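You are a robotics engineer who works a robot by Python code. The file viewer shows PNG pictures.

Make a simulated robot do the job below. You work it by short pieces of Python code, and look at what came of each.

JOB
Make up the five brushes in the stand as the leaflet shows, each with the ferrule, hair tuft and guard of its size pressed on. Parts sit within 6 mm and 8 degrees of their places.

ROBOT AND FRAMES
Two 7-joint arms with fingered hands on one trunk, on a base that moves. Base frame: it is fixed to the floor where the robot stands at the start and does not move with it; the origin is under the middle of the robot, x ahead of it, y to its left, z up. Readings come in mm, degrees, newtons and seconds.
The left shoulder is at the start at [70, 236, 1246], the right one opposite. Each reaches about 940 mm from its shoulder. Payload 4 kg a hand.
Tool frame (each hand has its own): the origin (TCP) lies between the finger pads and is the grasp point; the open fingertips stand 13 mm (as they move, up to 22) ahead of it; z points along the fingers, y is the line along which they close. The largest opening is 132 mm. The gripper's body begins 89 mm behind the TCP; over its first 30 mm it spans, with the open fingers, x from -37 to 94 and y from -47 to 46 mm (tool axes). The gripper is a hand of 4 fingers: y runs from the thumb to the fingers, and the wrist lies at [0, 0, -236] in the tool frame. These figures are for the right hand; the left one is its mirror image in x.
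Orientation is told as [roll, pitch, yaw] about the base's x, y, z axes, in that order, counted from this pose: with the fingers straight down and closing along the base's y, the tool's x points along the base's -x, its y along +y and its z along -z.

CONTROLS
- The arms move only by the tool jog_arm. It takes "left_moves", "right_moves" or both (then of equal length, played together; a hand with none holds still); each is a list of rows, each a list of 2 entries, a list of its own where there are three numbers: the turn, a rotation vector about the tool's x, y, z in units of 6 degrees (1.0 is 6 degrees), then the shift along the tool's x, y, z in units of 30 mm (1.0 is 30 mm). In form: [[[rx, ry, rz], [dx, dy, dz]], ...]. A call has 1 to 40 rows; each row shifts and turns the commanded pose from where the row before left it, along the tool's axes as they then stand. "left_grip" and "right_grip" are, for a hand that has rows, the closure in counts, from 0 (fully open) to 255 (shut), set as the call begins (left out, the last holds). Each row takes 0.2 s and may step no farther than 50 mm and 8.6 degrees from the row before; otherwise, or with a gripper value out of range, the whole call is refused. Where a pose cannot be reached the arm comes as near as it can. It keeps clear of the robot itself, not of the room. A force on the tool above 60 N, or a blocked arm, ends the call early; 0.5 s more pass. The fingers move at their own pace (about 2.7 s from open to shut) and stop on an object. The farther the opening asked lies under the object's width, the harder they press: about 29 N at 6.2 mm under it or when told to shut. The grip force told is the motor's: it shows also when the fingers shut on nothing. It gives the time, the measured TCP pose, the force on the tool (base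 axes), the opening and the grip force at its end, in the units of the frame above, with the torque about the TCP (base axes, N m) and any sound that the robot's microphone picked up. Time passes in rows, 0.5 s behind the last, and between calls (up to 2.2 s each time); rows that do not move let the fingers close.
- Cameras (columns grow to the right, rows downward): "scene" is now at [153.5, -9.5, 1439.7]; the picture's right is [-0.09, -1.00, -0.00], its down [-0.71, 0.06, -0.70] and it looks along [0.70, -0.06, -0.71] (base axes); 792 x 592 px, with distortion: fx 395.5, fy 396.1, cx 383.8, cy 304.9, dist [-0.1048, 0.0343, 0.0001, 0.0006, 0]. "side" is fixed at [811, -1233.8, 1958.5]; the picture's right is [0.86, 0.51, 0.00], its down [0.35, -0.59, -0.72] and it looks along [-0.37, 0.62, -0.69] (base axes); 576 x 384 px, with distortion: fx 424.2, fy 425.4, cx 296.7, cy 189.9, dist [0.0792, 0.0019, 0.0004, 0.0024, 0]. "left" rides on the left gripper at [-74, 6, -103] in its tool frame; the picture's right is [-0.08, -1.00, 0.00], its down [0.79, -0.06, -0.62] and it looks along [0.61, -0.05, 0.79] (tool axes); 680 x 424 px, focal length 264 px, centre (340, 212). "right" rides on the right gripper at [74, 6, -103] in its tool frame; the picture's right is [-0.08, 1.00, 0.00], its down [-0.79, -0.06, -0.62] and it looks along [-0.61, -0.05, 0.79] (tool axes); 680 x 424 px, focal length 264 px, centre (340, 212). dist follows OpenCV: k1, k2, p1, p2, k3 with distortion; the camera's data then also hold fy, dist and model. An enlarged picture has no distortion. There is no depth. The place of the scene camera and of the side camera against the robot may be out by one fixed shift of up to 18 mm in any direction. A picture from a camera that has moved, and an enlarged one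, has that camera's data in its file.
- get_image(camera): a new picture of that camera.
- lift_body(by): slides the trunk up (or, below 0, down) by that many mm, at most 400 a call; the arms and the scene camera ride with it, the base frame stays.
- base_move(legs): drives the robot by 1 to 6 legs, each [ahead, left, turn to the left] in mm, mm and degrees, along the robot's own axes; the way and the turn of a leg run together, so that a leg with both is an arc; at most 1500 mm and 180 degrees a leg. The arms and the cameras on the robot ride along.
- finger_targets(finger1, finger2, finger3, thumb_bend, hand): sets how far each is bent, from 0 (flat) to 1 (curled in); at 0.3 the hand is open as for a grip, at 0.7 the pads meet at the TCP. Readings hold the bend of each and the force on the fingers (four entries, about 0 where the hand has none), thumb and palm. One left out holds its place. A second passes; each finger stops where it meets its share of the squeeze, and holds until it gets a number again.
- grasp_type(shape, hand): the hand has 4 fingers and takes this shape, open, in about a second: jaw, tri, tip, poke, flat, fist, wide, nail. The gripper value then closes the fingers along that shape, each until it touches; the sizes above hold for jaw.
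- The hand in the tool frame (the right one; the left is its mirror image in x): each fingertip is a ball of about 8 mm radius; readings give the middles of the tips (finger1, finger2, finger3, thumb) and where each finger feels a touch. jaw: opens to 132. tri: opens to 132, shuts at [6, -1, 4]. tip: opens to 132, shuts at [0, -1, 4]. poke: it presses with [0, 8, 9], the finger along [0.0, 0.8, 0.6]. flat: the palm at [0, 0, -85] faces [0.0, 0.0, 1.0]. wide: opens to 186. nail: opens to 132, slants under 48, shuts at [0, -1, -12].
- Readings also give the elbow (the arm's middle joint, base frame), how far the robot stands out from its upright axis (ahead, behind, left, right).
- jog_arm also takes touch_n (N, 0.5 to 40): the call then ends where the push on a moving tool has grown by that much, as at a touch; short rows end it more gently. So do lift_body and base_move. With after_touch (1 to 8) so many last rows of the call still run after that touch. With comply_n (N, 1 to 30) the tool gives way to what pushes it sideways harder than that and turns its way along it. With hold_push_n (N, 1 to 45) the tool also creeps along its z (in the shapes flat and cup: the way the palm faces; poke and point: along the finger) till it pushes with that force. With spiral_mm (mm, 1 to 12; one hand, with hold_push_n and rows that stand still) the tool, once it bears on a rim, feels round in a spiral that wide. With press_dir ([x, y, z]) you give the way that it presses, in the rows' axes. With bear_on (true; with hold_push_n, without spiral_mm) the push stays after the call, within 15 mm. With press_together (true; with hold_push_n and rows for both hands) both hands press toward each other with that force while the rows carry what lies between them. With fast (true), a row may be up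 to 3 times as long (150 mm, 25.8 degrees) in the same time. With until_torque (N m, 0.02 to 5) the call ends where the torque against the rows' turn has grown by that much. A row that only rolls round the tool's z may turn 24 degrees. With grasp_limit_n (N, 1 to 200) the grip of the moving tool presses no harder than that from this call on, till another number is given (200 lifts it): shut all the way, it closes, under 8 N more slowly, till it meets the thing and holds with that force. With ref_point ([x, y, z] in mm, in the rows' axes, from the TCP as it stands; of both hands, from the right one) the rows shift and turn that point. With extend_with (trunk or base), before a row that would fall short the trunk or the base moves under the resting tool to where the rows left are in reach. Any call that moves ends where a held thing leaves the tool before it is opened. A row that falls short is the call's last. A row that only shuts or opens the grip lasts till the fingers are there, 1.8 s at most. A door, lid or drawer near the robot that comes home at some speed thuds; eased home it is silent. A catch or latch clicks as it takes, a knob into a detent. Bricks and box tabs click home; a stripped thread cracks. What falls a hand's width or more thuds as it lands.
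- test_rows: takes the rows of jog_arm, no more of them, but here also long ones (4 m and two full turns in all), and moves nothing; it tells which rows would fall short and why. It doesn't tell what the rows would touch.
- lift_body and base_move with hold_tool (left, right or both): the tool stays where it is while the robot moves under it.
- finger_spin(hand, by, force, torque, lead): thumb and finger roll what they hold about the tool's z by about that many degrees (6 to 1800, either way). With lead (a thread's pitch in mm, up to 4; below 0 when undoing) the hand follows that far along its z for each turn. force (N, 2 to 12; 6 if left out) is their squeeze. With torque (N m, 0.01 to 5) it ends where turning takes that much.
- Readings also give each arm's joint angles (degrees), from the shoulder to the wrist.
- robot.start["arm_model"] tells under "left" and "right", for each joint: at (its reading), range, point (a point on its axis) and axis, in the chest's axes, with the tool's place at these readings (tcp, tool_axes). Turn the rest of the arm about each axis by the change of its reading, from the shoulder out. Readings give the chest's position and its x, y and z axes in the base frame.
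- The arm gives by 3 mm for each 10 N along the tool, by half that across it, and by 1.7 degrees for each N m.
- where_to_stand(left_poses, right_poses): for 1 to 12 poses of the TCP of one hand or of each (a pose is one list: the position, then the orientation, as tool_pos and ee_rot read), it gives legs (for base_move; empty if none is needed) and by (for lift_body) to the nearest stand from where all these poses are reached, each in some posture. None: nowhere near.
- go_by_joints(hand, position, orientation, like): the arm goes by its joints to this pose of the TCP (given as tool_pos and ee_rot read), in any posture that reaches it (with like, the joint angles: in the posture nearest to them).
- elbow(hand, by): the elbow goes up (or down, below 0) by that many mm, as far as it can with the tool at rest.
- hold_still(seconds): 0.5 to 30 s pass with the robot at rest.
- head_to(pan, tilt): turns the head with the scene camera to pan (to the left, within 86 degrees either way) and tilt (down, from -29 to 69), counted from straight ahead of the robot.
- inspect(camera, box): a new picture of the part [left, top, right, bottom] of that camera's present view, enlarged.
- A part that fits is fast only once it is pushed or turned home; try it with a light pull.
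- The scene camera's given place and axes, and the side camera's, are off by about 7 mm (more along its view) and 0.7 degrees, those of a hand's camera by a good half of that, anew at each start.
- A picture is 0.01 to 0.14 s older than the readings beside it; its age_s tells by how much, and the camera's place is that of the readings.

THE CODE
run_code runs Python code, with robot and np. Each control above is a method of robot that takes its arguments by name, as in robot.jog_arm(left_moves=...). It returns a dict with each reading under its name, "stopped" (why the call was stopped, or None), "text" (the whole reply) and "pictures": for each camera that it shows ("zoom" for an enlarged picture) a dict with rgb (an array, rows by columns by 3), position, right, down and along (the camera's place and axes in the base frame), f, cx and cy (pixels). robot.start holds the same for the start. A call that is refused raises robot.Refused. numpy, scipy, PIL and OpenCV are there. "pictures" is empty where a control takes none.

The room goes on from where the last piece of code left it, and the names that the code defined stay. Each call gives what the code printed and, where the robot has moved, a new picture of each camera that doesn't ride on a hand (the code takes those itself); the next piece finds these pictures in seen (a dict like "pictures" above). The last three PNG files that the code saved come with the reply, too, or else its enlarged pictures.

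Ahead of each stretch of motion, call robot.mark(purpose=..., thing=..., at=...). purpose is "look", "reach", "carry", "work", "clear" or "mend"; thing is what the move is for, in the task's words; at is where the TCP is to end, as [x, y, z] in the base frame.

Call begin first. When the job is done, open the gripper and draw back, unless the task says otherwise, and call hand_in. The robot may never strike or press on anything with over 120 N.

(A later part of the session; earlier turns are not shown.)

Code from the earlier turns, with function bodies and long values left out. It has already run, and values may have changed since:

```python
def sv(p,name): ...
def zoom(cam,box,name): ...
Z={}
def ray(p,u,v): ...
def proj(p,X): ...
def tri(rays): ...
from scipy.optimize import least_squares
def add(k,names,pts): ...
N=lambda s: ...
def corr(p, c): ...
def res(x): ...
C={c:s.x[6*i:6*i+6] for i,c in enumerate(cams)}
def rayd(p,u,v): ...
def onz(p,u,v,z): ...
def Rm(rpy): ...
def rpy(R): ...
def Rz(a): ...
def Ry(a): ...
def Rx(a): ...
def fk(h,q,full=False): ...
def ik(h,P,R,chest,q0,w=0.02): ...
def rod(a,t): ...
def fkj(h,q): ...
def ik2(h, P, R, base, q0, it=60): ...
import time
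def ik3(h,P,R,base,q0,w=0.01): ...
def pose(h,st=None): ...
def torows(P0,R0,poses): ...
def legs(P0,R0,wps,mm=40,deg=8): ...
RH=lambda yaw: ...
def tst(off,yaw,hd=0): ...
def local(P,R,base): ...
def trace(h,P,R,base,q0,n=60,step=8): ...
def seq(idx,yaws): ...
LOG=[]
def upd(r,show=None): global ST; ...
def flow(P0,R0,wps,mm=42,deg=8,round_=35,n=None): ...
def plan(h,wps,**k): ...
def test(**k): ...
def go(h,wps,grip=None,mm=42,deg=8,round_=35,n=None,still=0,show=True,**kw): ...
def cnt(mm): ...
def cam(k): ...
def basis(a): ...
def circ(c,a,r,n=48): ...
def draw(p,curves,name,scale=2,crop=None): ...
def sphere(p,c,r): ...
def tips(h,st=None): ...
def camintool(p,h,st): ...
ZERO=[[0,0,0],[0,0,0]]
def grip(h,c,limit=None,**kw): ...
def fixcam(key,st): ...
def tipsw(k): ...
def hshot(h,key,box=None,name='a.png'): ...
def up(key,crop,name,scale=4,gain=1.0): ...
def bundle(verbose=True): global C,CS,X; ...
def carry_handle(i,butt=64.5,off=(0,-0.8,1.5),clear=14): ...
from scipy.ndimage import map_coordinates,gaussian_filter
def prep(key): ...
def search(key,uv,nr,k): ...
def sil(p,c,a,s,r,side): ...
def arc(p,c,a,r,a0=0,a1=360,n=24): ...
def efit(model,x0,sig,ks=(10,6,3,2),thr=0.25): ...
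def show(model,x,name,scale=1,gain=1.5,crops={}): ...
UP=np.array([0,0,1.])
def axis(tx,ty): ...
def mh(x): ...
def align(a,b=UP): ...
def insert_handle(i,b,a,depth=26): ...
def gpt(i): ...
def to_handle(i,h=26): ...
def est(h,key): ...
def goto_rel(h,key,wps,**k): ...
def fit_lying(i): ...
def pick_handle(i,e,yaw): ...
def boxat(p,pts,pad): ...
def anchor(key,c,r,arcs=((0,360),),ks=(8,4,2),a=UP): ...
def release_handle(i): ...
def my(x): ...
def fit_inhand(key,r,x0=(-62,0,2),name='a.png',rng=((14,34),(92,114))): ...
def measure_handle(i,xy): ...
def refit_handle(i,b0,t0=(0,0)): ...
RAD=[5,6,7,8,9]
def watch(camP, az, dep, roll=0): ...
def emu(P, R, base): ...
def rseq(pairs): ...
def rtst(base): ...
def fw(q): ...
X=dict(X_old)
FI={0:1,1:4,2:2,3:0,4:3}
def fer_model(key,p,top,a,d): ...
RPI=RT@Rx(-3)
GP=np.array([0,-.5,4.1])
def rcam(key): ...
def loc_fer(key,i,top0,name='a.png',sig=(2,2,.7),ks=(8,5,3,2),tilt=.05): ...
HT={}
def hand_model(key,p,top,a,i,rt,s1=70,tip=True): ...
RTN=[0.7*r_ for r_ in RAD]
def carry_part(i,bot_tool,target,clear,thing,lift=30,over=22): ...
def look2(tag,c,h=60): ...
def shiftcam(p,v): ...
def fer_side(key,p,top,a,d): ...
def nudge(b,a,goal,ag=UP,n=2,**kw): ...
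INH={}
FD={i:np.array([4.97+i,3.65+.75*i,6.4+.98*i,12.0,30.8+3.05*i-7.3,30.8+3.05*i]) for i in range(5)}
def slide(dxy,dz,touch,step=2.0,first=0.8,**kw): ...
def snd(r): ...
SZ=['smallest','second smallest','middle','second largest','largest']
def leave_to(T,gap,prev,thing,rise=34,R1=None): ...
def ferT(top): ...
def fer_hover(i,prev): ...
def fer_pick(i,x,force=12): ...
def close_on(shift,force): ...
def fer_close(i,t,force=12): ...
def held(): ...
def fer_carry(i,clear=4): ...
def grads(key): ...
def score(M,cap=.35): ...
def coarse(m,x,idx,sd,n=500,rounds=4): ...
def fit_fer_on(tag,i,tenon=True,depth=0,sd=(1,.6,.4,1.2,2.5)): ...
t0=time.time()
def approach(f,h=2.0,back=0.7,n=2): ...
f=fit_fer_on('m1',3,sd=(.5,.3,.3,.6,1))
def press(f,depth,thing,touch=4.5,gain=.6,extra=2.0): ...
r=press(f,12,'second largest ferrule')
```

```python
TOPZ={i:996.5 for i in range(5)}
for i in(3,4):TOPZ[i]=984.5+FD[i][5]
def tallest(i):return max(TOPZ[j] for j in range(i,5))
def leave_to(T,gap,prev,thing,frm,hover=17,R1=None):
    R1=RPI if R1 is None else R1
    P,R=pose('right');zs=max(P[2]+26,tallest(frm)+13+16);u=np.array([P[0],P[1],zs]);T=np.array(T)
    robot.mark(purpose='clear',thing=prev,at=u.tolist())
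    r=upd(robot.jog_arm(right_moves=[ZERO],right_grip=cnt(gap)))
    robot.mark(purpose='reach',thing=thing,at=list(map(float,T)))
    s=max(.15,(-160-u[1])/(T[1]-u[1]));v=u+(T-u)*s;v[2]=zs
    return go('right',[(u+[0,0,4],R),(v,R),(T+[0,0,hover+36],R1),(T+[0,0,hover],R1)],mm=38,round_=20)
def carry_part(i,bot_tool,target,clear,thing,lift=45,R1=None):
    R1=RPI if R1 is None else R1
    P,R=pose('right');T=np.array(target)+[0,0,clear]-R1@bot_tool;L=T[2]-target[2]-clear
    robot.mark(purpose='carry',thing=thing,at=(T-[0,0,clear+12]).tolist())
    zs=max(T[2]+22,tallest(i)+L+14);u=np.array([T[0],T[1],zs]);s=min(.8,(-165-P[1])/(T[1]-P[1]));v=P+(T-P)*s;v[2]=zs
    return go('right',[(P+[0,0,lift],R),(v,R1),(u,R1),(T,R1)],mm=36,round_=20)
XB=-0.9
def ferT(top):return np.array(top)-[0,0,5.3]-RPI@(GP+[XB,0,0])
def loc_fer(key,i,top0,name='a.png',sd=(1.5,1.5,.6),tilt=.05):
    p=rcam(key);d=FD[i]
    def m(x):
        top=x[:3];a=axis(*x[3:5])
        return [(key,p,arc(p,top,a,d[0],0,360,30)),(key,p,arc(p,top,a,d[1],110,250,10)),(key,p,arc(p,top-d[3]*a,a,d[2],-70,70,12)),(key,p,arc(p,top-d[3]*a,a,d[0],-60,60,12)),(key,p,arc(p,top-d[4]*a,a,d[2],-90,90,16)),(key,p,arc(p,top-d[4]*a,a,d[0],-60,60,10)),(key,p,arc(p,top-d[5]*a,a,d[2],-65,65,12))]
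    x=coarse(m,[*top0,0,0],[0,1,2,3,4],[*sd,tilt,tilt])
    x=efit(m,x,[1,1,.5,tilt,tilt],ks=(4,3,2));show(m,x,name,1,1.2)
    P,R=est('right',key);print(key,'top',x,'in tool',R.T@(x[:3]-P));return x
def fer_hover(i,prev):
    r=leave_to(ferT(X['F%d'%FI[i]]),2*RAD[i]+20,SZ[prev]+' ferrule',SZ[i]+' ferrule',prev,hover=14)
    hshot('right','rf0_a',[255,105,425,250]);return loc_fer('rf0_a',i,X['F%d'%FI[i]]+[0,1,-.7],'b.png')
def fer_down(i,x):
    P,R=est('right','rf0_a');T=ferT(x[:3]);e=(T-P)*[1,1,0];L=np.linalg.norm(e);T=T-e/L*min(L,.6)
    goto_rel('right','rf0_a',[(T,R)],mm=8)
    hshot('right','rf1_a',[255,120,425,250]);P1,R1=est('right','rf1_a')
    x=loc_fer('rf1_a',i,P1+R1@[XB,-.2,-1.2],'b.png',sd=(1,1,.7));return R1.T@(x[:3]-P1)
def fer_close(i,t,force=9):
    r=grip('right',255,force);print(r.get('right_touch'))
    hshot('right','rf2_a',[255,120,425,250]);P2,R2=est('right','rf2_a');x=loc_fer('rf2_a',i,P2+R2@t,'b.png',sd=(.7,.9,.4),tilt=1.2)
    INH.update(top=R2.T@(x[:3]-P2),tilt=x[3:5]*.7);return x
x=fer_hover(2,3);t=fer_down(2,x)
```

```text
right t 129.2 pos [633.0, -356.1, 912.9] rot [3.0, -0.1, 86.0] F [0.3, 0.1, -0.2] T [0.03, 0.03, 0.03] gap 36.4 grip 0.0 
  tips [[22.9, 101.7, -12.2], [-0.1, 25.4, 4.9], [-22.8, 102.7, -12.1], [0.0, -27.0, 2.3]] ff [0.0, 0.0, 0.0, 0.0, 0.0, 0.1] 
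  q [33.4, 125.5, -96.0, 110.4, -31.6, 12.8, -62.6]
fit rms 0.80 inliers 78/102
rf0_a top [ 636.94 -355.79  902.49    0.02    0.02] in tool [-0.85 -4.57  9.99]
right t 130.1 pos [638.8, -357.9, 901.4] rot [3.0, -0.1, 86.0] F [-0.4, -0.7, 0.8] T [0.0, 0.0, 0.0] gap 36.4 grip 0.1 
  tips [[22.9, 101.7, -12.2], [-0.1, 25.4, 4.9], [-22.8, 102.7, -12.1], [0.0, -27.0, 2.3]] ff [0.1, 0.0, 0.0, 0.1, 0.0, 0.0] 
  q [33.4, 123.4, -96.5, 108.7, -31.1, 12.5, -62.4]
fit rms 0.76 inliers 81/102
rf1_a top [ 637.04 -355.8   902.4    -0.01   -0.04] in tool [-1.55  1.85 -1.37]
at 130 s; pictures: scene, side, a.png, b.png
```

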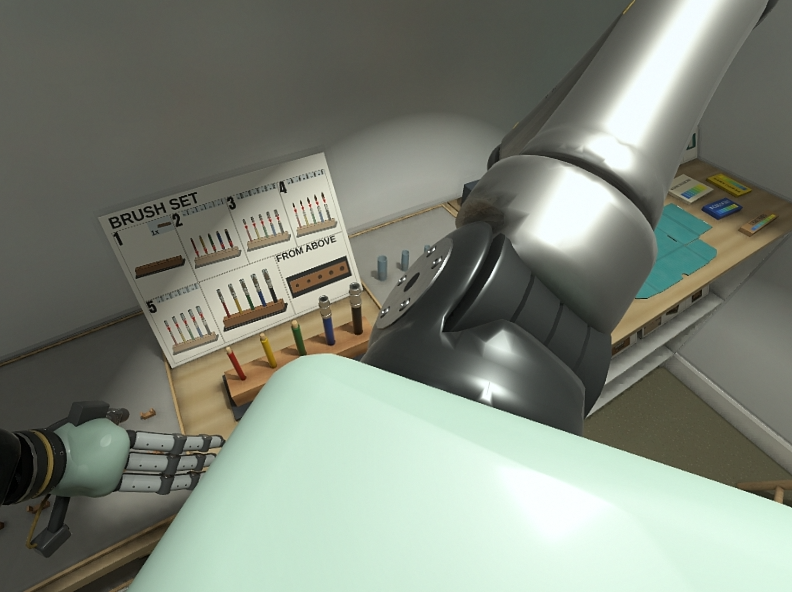

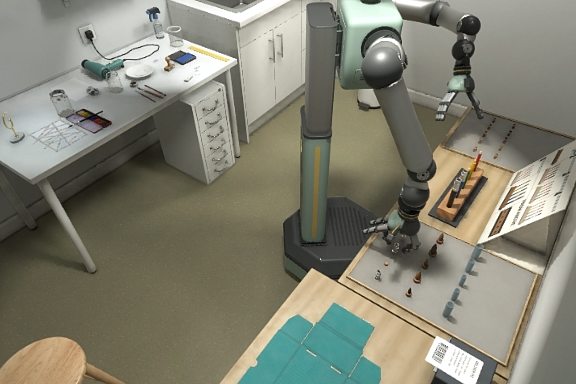

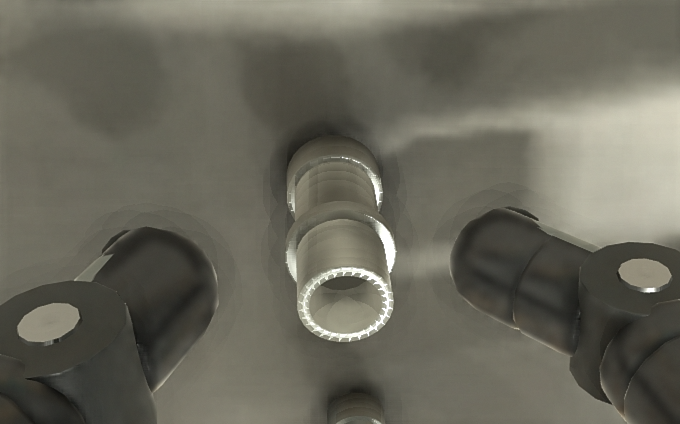

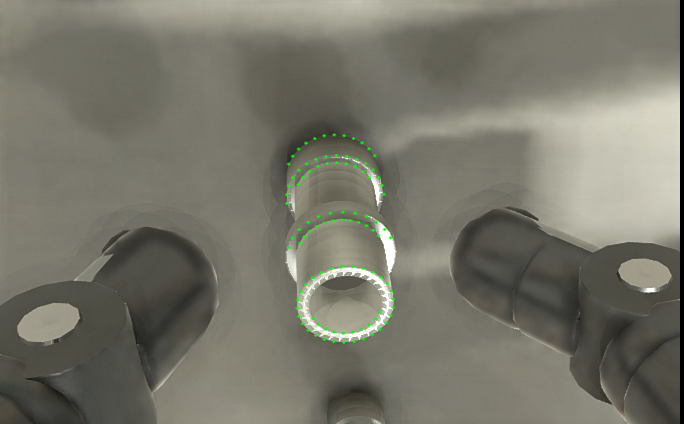

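```python
for l in LOG[-14:]:print(l['t'],l['right_tool_pos'],l['left_tool_pos'],l['chest position'],np.round(l['chest axes'][2],4).tolist(),l['robot x, y, heading'])
r=upd(robot.hold_still(seconds=0.5),['right'])
hshot('right','rf1_a',[255,120,425,250]);P1,R1=est('right','rf1_a')
x=loc_fer('rf1_a',2,P1+R1@t,'b.png',sd=(1,1,.7));t=R1.T@(x[:3]-P1)
```

```text
107.6 [726.5, -109.2, 1039.8] [632.7, 231.1, 1031.9] [210.6, 136.2, 1314.7] [0.0034, 0.0, 1.0] [201.8, 136.7, 34.1]
110.2 [725.7, -109.4, 1025.4] [632.6, 230.9, 1032.0] [210.5, 136.1, 1314.6] [0.0033, -0.0001, 1.0] [201.8, 136.7, 34.1]
110.9 [725.1, -111.4, 1029.7] [632.3, 231.2, 1032.2] [210.1, 136.2, 1314.7] [0.003, -0.0001, 1.0] [201.8, 136.7, 34.1]
112.6 [725.2, -111.4, 1029.6] [632.5, 231.1, 1032.1] [210.3, 136.2, 1314.7] [0.0032, -0.0001, 1.0] [201.8, 136.7, 34.1]
114.9 [647.3, -234.4, 920.8] [632.6, 231.2, 1032.1] [210.2, 135.7, 1314.7] [0.003, -0.0004, 1.0] [201.8, 136.7, 34.1]
116.0 [646.1, -237.7, 905.2] [632.6, 231.0, 1032.1] [210.1, 135.6, 1314.7] [0.003, -0.0005, 1.0] [201.8, 136.7, 34.1]
116.9 [644.9, -235.6, 903.6] [632.5, 231.2, 1032.1] [210.0, 135.7, 1314.7] [0.0029, -0.0005, 1.0] [201.8, 136.7, 34.1]
117.7 [644.7, -235.6, 903.6] [632.4, 231.1, 1032.1] [209.9, 135.7, 1314.7] [0.0029, -0.0005, 1.0] [201.8, 136.7, 34.1]
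120.3 [735.2, -58.1, 1041.5] [631.7, 231.2, 1033.0] [210.4, 136.0, 1314.9] [0.0032, -0.0003, 1.0] [201.8, 136.7, 34.1]
121.3 [732.1, -53.1, 1038.5] [631.7, 231.5, 1032.9] [210.3, 136.3, 1314.9] [0.0031, 0.0, 1.0] [201.8, 136.7, 34.1]
123.8 [732.5, -52.7, 1022.6] [631.8, 231.7, 1032.7] [209.8, 135.3, 1316.0] [0.003, 0.0002, 1.0] [201.8, 136.7, 34.1]
125.8 [732.8, -53.0, 1022.5] [631.9, 231.7, 1032.8] [210.1, 135.1, 1315.9] [0.0033, 0.0001, 1.0] [201.8, 136.7, 34.1]
129.2 [633.0, -356.1, 912.9] [631.8, 231.6, 1032.8] [209.8, 135.3, 1314.6] [0.0027, -0.0007, 1.0] [201.8, 136.7, 34.1]
130.1 [638.8, -357.9, 901.4] [632.0, 231.5, 1032.8] [210.1, 135.2, 1314.6] [0.0029, -0.0008, 1.0] [201.8, 136.7, 34.1]
right t 130.6 pos [638.9, -357.7, 901.6] rot [3.0, -0.1, 86.0] F [-0.8, -0.4, 0.0] T [0.03, 0.01, -0.04] gap 36.4 grip 0.1 
  tips [[22.9, 101.7, -12.2], [-0.1, 25.4, 4.9], [-22.8, 102.7, -12.1], [0.0, -27.0, 2.3]] ff [0.0, 0.1, 0.0, 0.1, 0.0, 0.0] 
  q [33.5, 123.4, -96.5, 108.7, -31.1, 12.5, -62.3]
fit rms 0.78 inliers 80/102
rf1_a top [ 637.07 -355.69  902.25   -0.1     0.04] in tool [-1.46  1.86 -1.02]
at 131 s; pictures: scene, side, a.png, b.png
```

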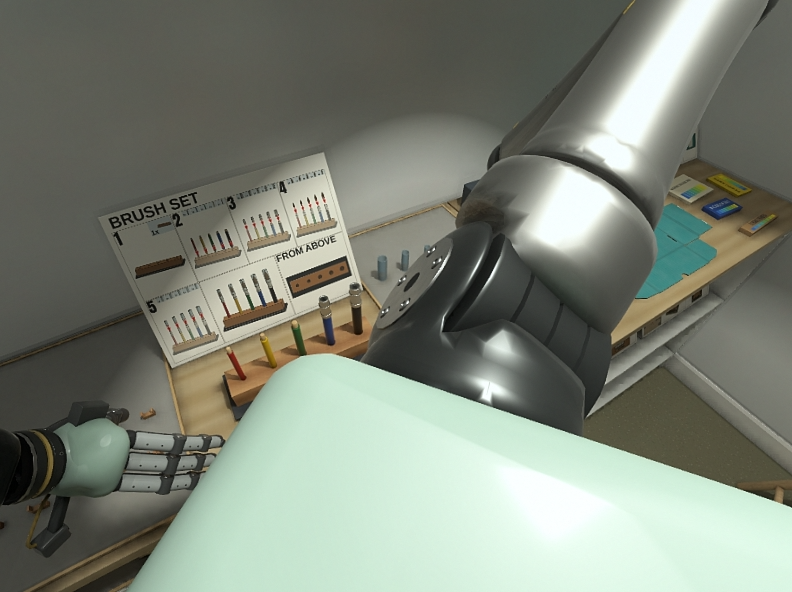

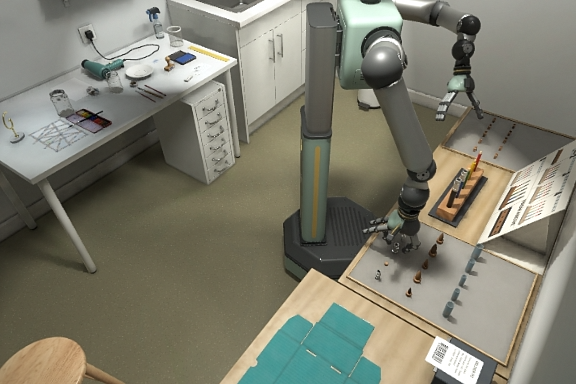

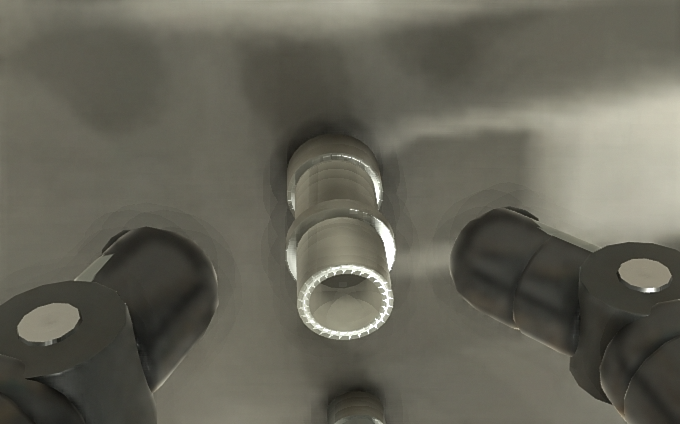

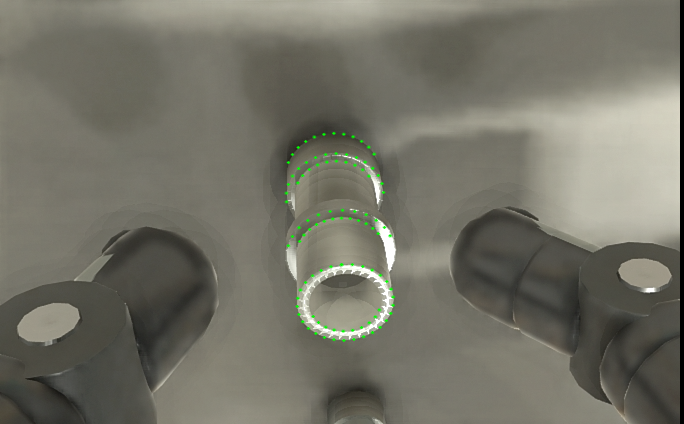

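```python
x=fer_close(2,t)
if held():f=fer_carry(2,6)
```

```text
right t 132.7 pos [638.5, -357.8, 901.7] rot [3.0, -0.1, 86.0] F [-0.5, -0.4, -0.2] T [0.02, -0.02, 0.0] gap 12.1 grip 5.0 
  tips [[22.7, 94.9, -6.1], [0.4, 11.1, 4.3], [-22.5, 95.0, -4.4], [0.5, -15.1, 3.4]] ff [0.0, 6.9, 0.0, 0.0, 6.8, 0.0] 
  q [33.4, 123.4, -96.5, 108.7, -31.1, 12.5, -62.3]
[None, [-1.2, 6.3, 5.2], None, [-0.8, -7.8, 3.6]]
fit rms 0.78 inliers 70/102
rf2_a top [ 639.5  -355.08  903.15    1.96    1.75] in tool [-2.36 -0.77 -1.97]
right t 136.4 pos [739.2, -1.4, 1037.0] rot [3.1, 0.1, 86.0] F [-0.2, -0.3, -0.5] T [-0.03, 0.01, 0.02] gap 11.8 grip 4.5 
  tips [[23.4, 86.1, 0.0], [-1.2, 11.9, 4.9], [-23.6, 86.7, -0.5], [0.5, -15.1, 3.4]] ff [0.0, 2.9, 0.1, 0.1, 2.9, 0.0] 
  q [-13.6, 120.4, 0.4, 128.4, -60.3, 16.8, -5.9]
[None, [-2.1, 6.4, 5.5], None, [-0.3, -7.3, 3.1]]
Traceback (most recent call last):
  File "code98", line 3, in <module>
    if held():f=fer_carry(2,6)
                ~~~~~~~~~^^^^^
  File "code92", line 7, in fer_carry
    look2('m0',HT[i]);return fit_fer_on('m0',i,ks2=(7,5,3,2))
                             ~~~~~~~~~~^^^^^^^^^^^^^^^^^^^^^^
TypeError: fit_fer_on() got an unexpected keyword argument 'ks2'
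at 136 s; pictures: scene, side, a.png, b.png
```

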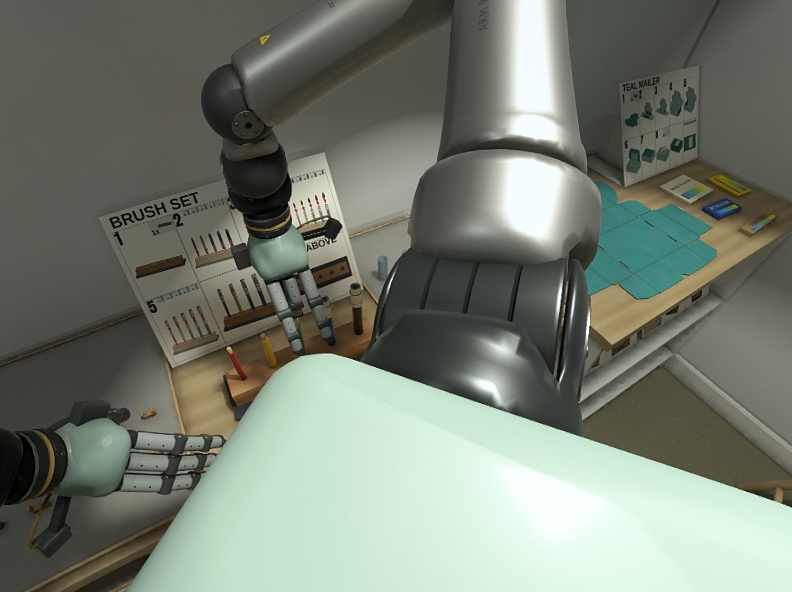

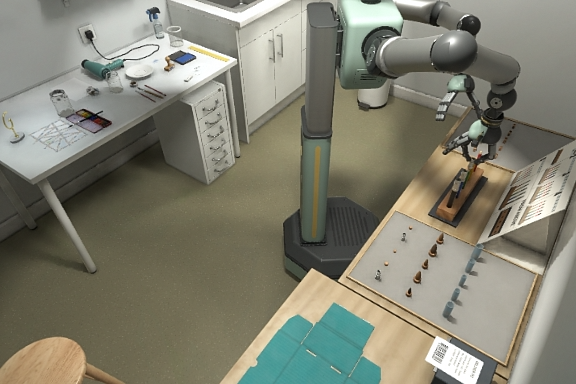

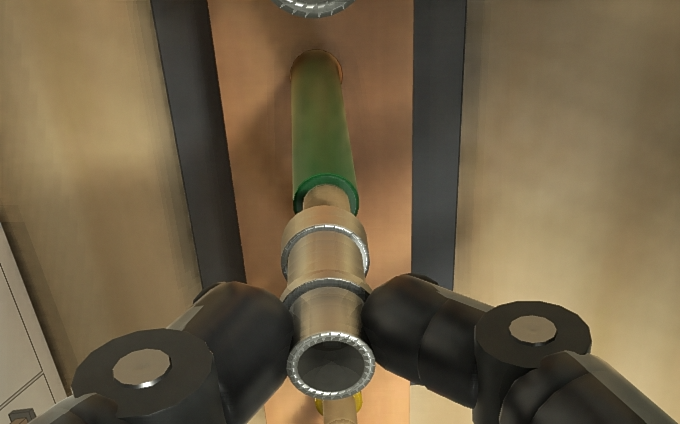

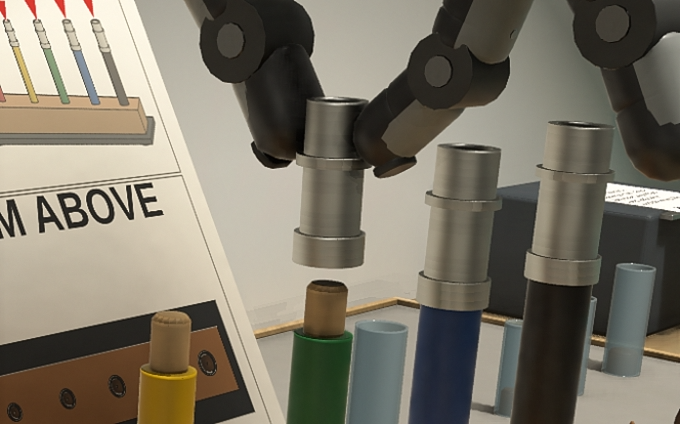

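```python
XB=-0.6
def fer_carry(i,clear=6):
    bt=INH['top']+RPI.T@(-FD[i][5]*UP)
    r=carry_part(i,bt,HT[i],clear,SZ[i]+' ferrule');print(r.get('right_touch'))
    look2('m0',HT[i]);return fit_fer_on('m0',i)
f=fit_fer_on('m0',2)
```

```text
fit rms 0.85 inliers 63/77
fit rms 0.66 inliers 182/227
handle top [738.67   0.02 996.11] lean [-0.04  0.14] | bottom - top [ 0.95 -0.66  5.28] tilt [0.78 1.06] | in tool [-2.59 -0.41 -1.73  0.76  0.91] cam [ 0.02 -1.51  0.52 -0.18 -0.92]
at 136 s; pictures: a.png
```

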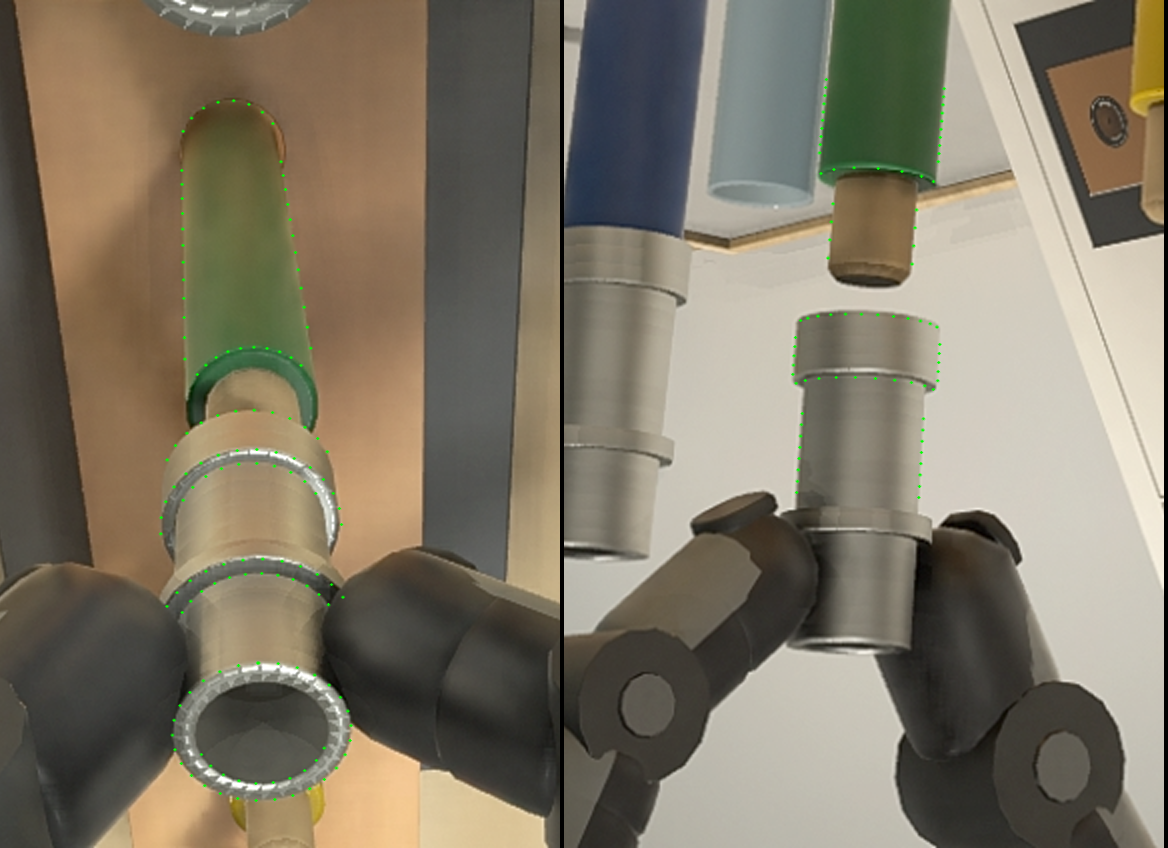

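```python
def off(f):return np.linalg.norm((f['b']-f['t'])[:2])
r=approach(f,1.3,.5)
look2('m1',HT[2]);f=fit_fer_on('m1',2,sd=(.5,.3,.3,.6,1))
if off(f)<1.0:
    r=press(f,12,'middle ferrule');look2('m2',HT[2])
```

```text
right t 137.3 pos [737.4, -2.4, 1032.6] rot [2.1, -1.2, 86.0] F [-0.3, 0.5, -0.3] T [0.01, -0.01, -0.01] gap 11.8 grip 4.0 
  tips [[23.4, 86.1, 0.0], [-1.2, 11.9, 4.9], [-23.6, 86.7, -0.5], [0.5, -15.1, 3.4]] ff [0.0, 2.8, 0.0, 0.0, 2.9, 0.0] 
  q [-12.0, 119.0, -1.3, 129.4, -59.9, 14.8, -6.1]
fit rms 0.85 inliers 62/77
fit rms 0.64 inliers 197/227
handle top [738.44  -0.64 996.08] lean [-0.16 -0.22] | bottom - top [-0.1   0.    0.23] tilt [-0.23  0.01] | in tool [-2.66 -0.42 -1.67  0.76  1.02] cam [-0.01 -1.5  -0.23 -0.74 -0.85]
right t 139.4 pos [740.0, -0.9, 1018.6] rot [2.3, -1.0, 86.1] F [-0.4, -0.9, 4.0] T [0.01, 0.04, 0.02] gap 12.5 grip 9.1 
  tips [[22.4, 82.7, 1.2], [-1.2, 11.9, 4.9], [-22.6, 84.4, 0.7], [0.5, -15.1, 3.4]] ff [0.0, 5.6, 0.1, 0.0, 5.0, 0.1] 
  q [-14.8, 118.3, -1.0, 128.6, -58.7, 13.0, -6.5]
went [  2.6   1.5 -14. ] [None, [-2.1, 7.2, 6.0], None, [-2.5, -7.2, 3.2]] ['heard: snap']
at 139 s; pictures: scene, side, a.png, b.png
```

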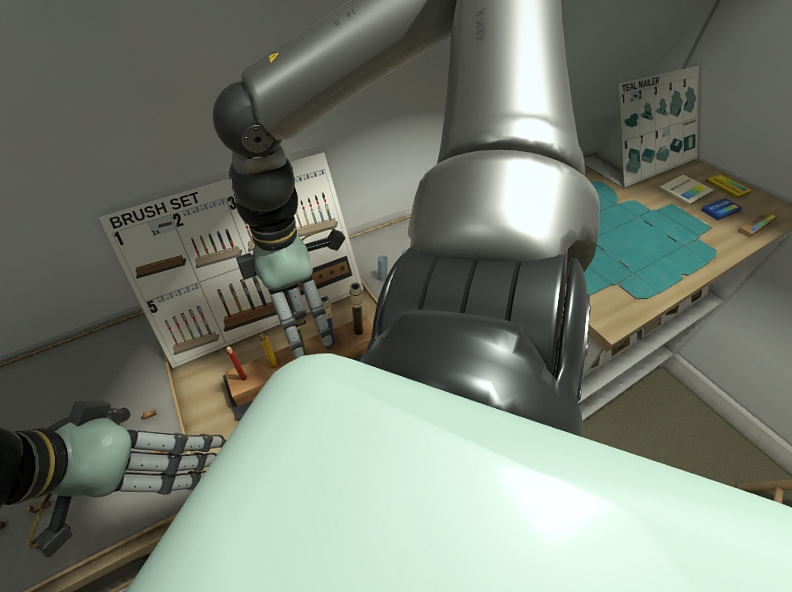

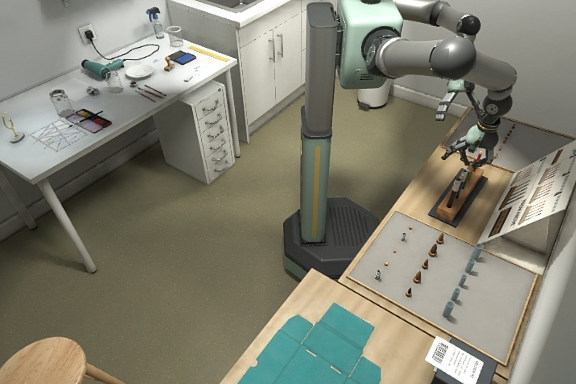

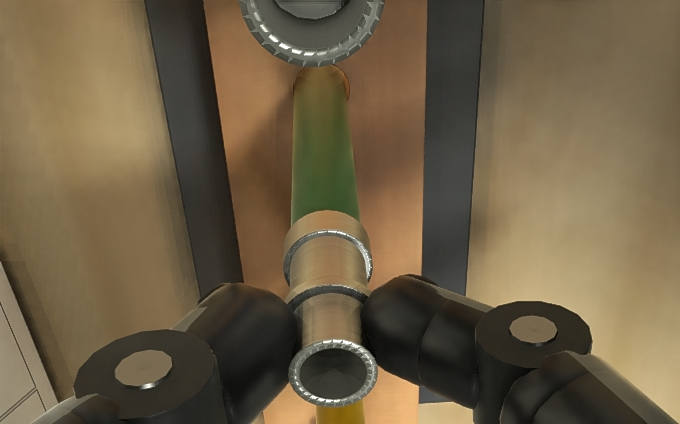

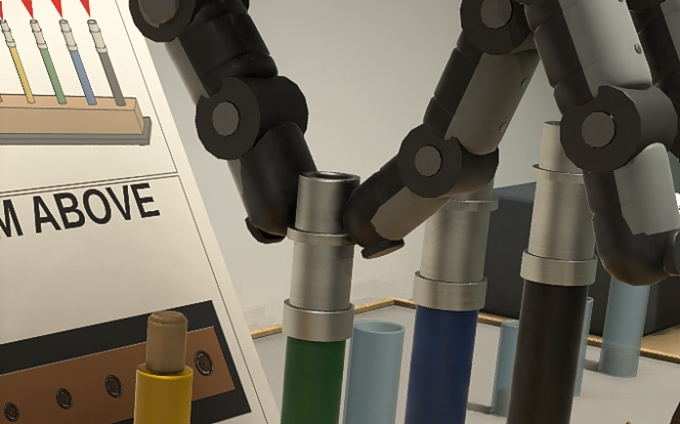

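```python
TOPZ[2]=984.5+FD[2][5]
def fer_down(i,x):
    P,R=est('right','rf0_a');T=ferT(x[:3]);e=R.T@(T-P)
    for k,db in((0,.5),(1,1.3)):e[k]=np.sign(e[k])*max(0,abs(e[k])-db)
    goto_rel('right','rf0_a',[(P+R@e,R)],mm=8)
    hshot('right','rf1_a',[255,120,425,250]);P1,R1=est('right','rf1_a')
    x=loc_fer('rf1_a',i,P1+R1@[XB,-.2,-1.2],'b.png',sd=(1,1,.7));return R1.T@(x[:3]-P1)
x=fer_hover(1,2);t=fer_down(1,x)
```

```text
right t 144.7 pos [628.9, -476.5, 911.8] rot [3.0, -0.2, 86.0] F [-0.1, -0.5, 0.5] T [0.02, -0.04, 0.0] gap 32.8 grip 0.1 
  tips [[23.1, 101.6, -11.9], [0.3, 24.2, 5.6], [-23.5, 102.3, -12.0], [-0.2, -25.1, 4.5]] ff [0.1, 0.1, 0.0, 0.0, 0.0, 0.0] 
  q [35.8, 121.4, -106.9, 89.0, -26.4, 26.9, -73.3]
fit rms 0.99 inliers 61/102
rf0_a top [ 629.3  -475.95  901.14   -0.03    0.1 ] in tool [ 0.77 -1.73 10.45]
right t 145.6 pos [624.8, -477.2, 900.7] rot [3.0, -0.1, 86.0] F [0.3, 1.1, -0.5] T [0.02, -0.03, -0.01] gap 32.8 grip 0.2 
  tips [[23.1, 101.6, -11.9], [0.3, 24.2, 5.6], [-23.5, 102.3, -12.0], [-0.2, -25.1, 4.5]] ff [0.0, 0.0, 0.1, 0.1, 0.0, 0.0] 
  q [36.5, 120.1, -108.6, 88.2, -25.2, 26.3, -72.9]
fit rms 0.96 inliers 70/102
rf1_a top [ 628.32 -477.28  900.38    0.03   -0.05] in tool [ 0.02 -2.51 -0.8 ]
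at 146 s; pictures: scene, side, a.png, b.png
```

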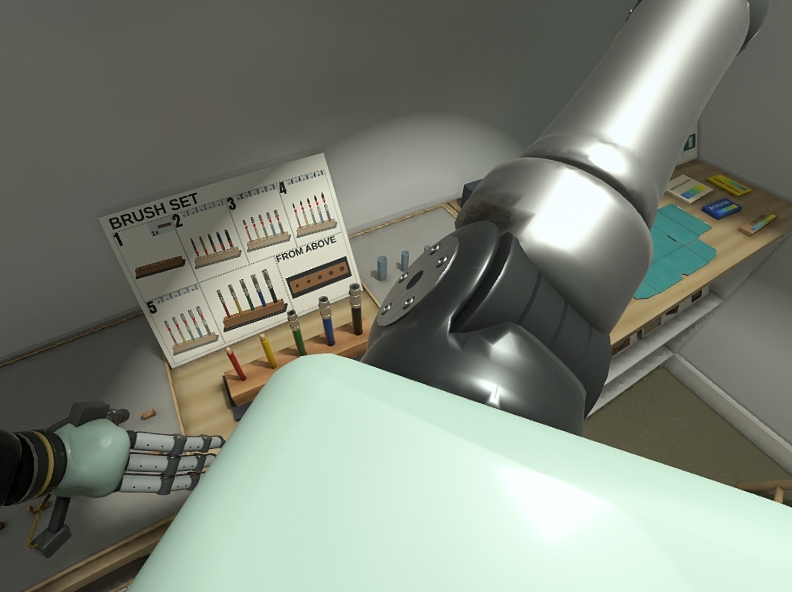

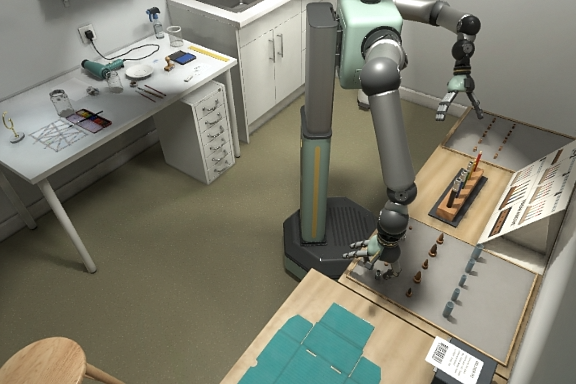

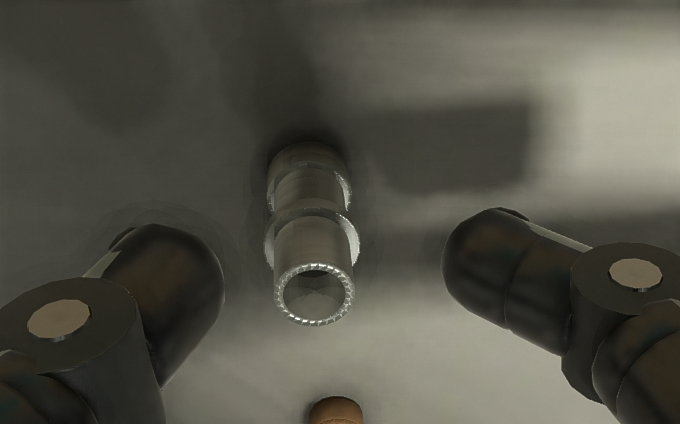

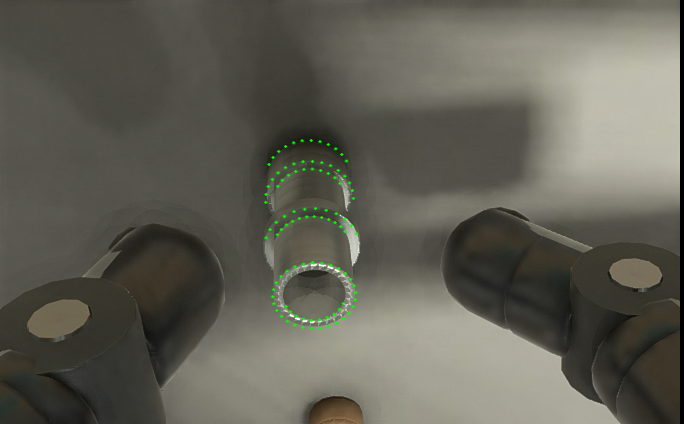

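```python
hshot('right','rf1_b',[280,155,393,226]);p=rcam('rf1_b');P1,R1=est('right','rf1_b');d=FD[1];print(P1)
def m(x):
    top=x[:3];a=UP;key='rf1_b'
    return [(key,p,arc(p,top,a,d[0],0,360,40)),(key,p,arc(p,top-d[3]*a,a,d[2],60,120,8)),(key,p,arc(p,top-d[3]*a,a,d[2],-120,-60,8)),(key,p,arc(p,top-d[3]*a,a,d[0],-60,60,12)),(key,p,arc(p,top-d[4]*a,a,d[2],-100,100,20)),(key,p,arc(p,top-d[5]*a,a,d[2],-65,65,12))]+[(key,p,sil(p,top,a,-np.linspace(3,9,5),d[0],sd)) for sd in(1,-1)]
y=efit(m,x[:3]+[0,.8,-1.2],[1,1,1],ks=(5,3,2));show(m,y,'a.png',2,1.6,{'rf1_b':[170,0,510,424]});print(y,R1.T@(y-P1))
```

```text
[ 625.78 -477.08  899.72]
fit rms 0.97 inliers 42/110
[ 629.33 -474.14  897.81] [-3.18 -3.43  1.73]
at 146 s; pictures: a.png
```

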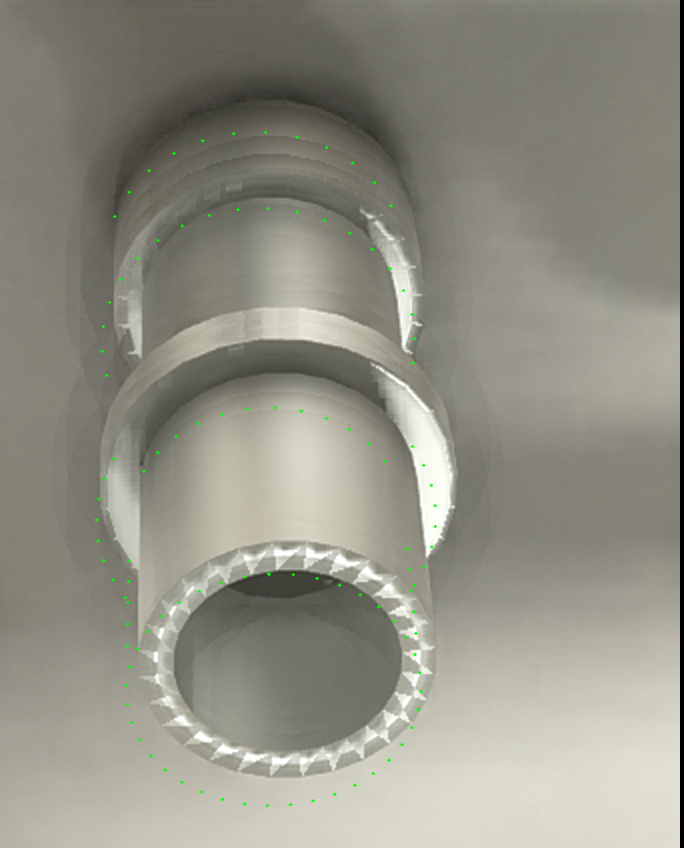

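```python
def f_(c):
    uv=proj(p,circ(c,UP,d[0],200));return [uv[:,0].min()-239,uv[:,0].max()-387.5,uv[:,1].min()-270,uv[:,1].max()-389]+[proj(p,arc(p,c-d[5]*UP,UP,d[2],-30,30,21))[:,1].min()-50]
y=least_squares(f_,x[:3]);print(y.x,y.fun,R1.T@(y.x-P1))
```

```text
[ 628.51 -476.01  898.35] [-0.3   0.31  0.34 -0.37  0.01] [-1.26 -2.71  1.22]
at 146 s; pictures: none, as the robot has not moved
```

```python
def loc_fer(key,i,top0,name='a.png',sd=(1.5,1.5,.25),tilt=.05):
    p=rcam(key);d=FD[i]
    def m(x):
        top=x[:3];a=axis(*x[3:5])
        return [(key,p,arc(p,top,a,d[0],0,360,30)),(key,p,arc(p,top,a,d[1],0,360,20)),(key,p,arc(p,top-d[3]*a,a,d[2],-110,110,18)),(key,p,arc(p,top-d[3]*a,a,d[0],-60,60,12)),(key,p,arc(p,top-(d[3]+2.5)*a,a,d[2],-50,50,10)),(key,p,arc(p,top-d[4]*a,a,d[2],-90,90,16)),(key,p,arc(p,top-d[4]*a,a,d[0],-60,60,10)),(key,p,arc(p,top-d[5]*a,a,d[2],-65,65,12))]
    x=coarse(m,[*top0,0,0],[0,1,2,3,4],[*sd,tilt,tilt])
    x=efit(m,x,[1,1,.2,tilt,tilt],ks=(3,2));show(m,x,name,2,1.3,{key:[200,60,480,400]})
    P,R=est('right',key);print(key,'top',x,'in tool',R.T@(x[:3]-P));return x
r=upd(robot.jog_arm(right_moves=[[[0,0,0],[-.3/30,-1.0/30,2.4/30]]]),['right'])
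hshot('right','rf1_a',[255,120,425,250]);P1,R1=est('right','rf1_a')
x=loc_fer('rf1_a',1,np.array([628.5,-476,898.6]),'b.png');t=R1.T@(x[:3]-P1)
```

```text
right t 146.2 pos [625.6, -475.5, 897.0] rot [3.0, -0.2, 86.0] F [-0.6, 0.3, -0.2] T [0.01, -0.04, -0.02] gap 32.8 grip 0.1 
  tips [[23.1, 101.6, -11.9], [0.3, 24.2, 5.6], [-23.5, 102.3, -12.0], [-0.2, -25.1, 4.5]] ff [0.0, 0.0, 0.0, 0.1, 0.1, 0.1] 
  q [36.7, 119.7, -109.0, 88.0, -25.0, 26.3, -72.8]
fit rms 0.87 inliers 83/128
rf1_a top [ 628.27 -475.4   899.65   -0.02    0.  ] in tool [-0.56 -2.31 -2.48]
at 146 s; pictures: scene, side, a.png, b.png
```

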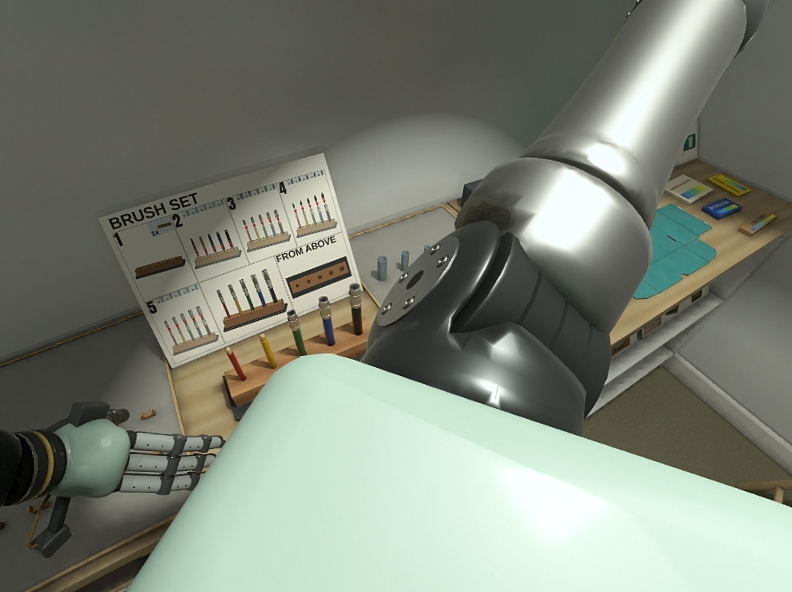

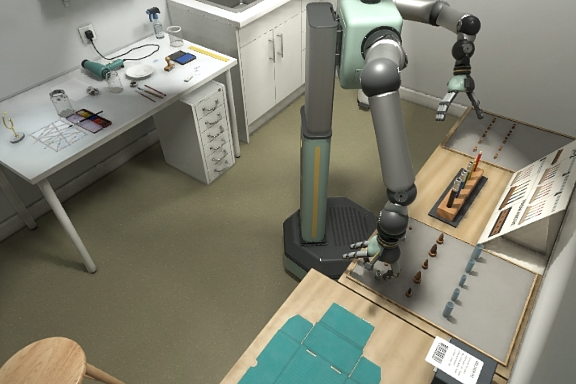

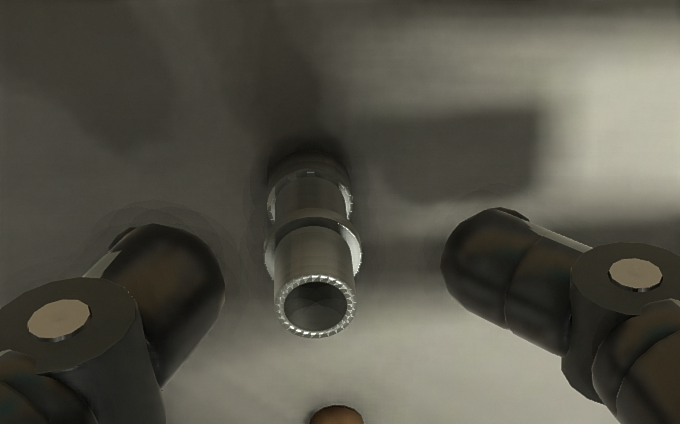

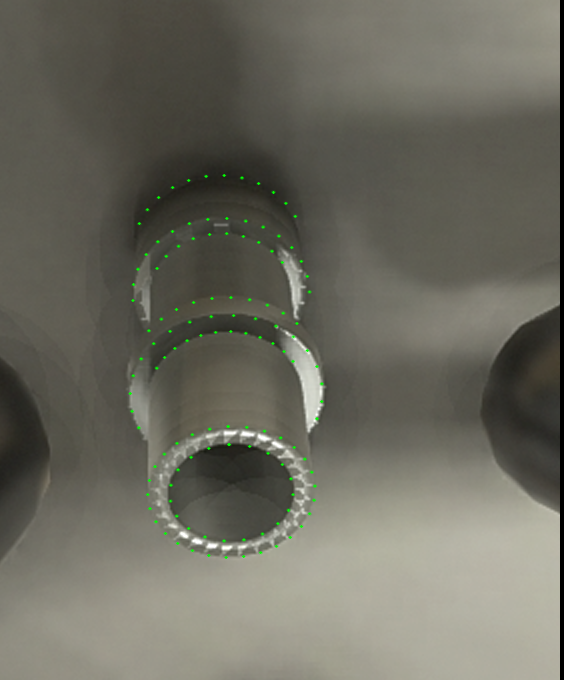

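```python
x=fer_close(1,t+[-.3,1.0,.5])
if held():f=fer_carry(1,6)
```

```text
right t 148.1 pos [625.2, -475.3, 897.2] rot [2.9, -0.1, 86.1] F [2.4, -0.3, -0.1] T [0.0, -0.02, -0.01] gap 7.9 grip 9.0 
  tips [[22.4, 91.7, -2.8], [0.1, 10.7, 4.7], [-22.7, 91.3, -2.6], [-0.8, -14.3, 3.0]] ff [0.1, 7.7, 0.1, 0.1, 9.5, 0.0] 
  q [36.7, 119.7, -109.0, 88.0, -24.9, 26.2, -72.8]
[None, [-1.0, 4.5, 5.0], None, [-1.1, -8.0, 4.8]]
fit rms 0.90 inliers 81/128
rf2_a top [ 626.07 -474.72  899.86   -1.68    0.62] in tool [-1.04  0.02 -2.41]
right t 153.2 pos [747.6, 49.7, 1032.3] rot [3.0, 0.1, 85.5] F [0.3, 0.7, -0.2] T [-0.04, 0.01, -0.01] gap 7.5 grip 4.2 
  tips [[22.5, 85.5, -0.1], [0.1, 12.6, 5.0], [-23.4, 85.9, -0.4], [-0.8, -14.3, 3.0]] ff [0.1, 4.0, 0.1, 0.1, 4.1, 0.0] 
  q [-26.8, 127.1, 11.9, 125.4, -54.9, 18.3, 1.8]
[None, [-0.6, 6.1, 5.0], None, [-1.4, -7.0, 4.9]]
fit rms 0.75 inliers 58/77
fit rms 0.69 inliers 190/227
handle top [744.14  54.86 996.57] lean [-0.1  -0.36] | bottom - top [ 4.91 -3.5   4.53] tilt [-0.89  0.39] | in tool [-1.45  0.3  -2.05 -0.88  0.24] cam [-0.22 -0.37  0.61 -0.13 -0.42]
at 153 s; pictures: scene, side, b.png, a.png
```

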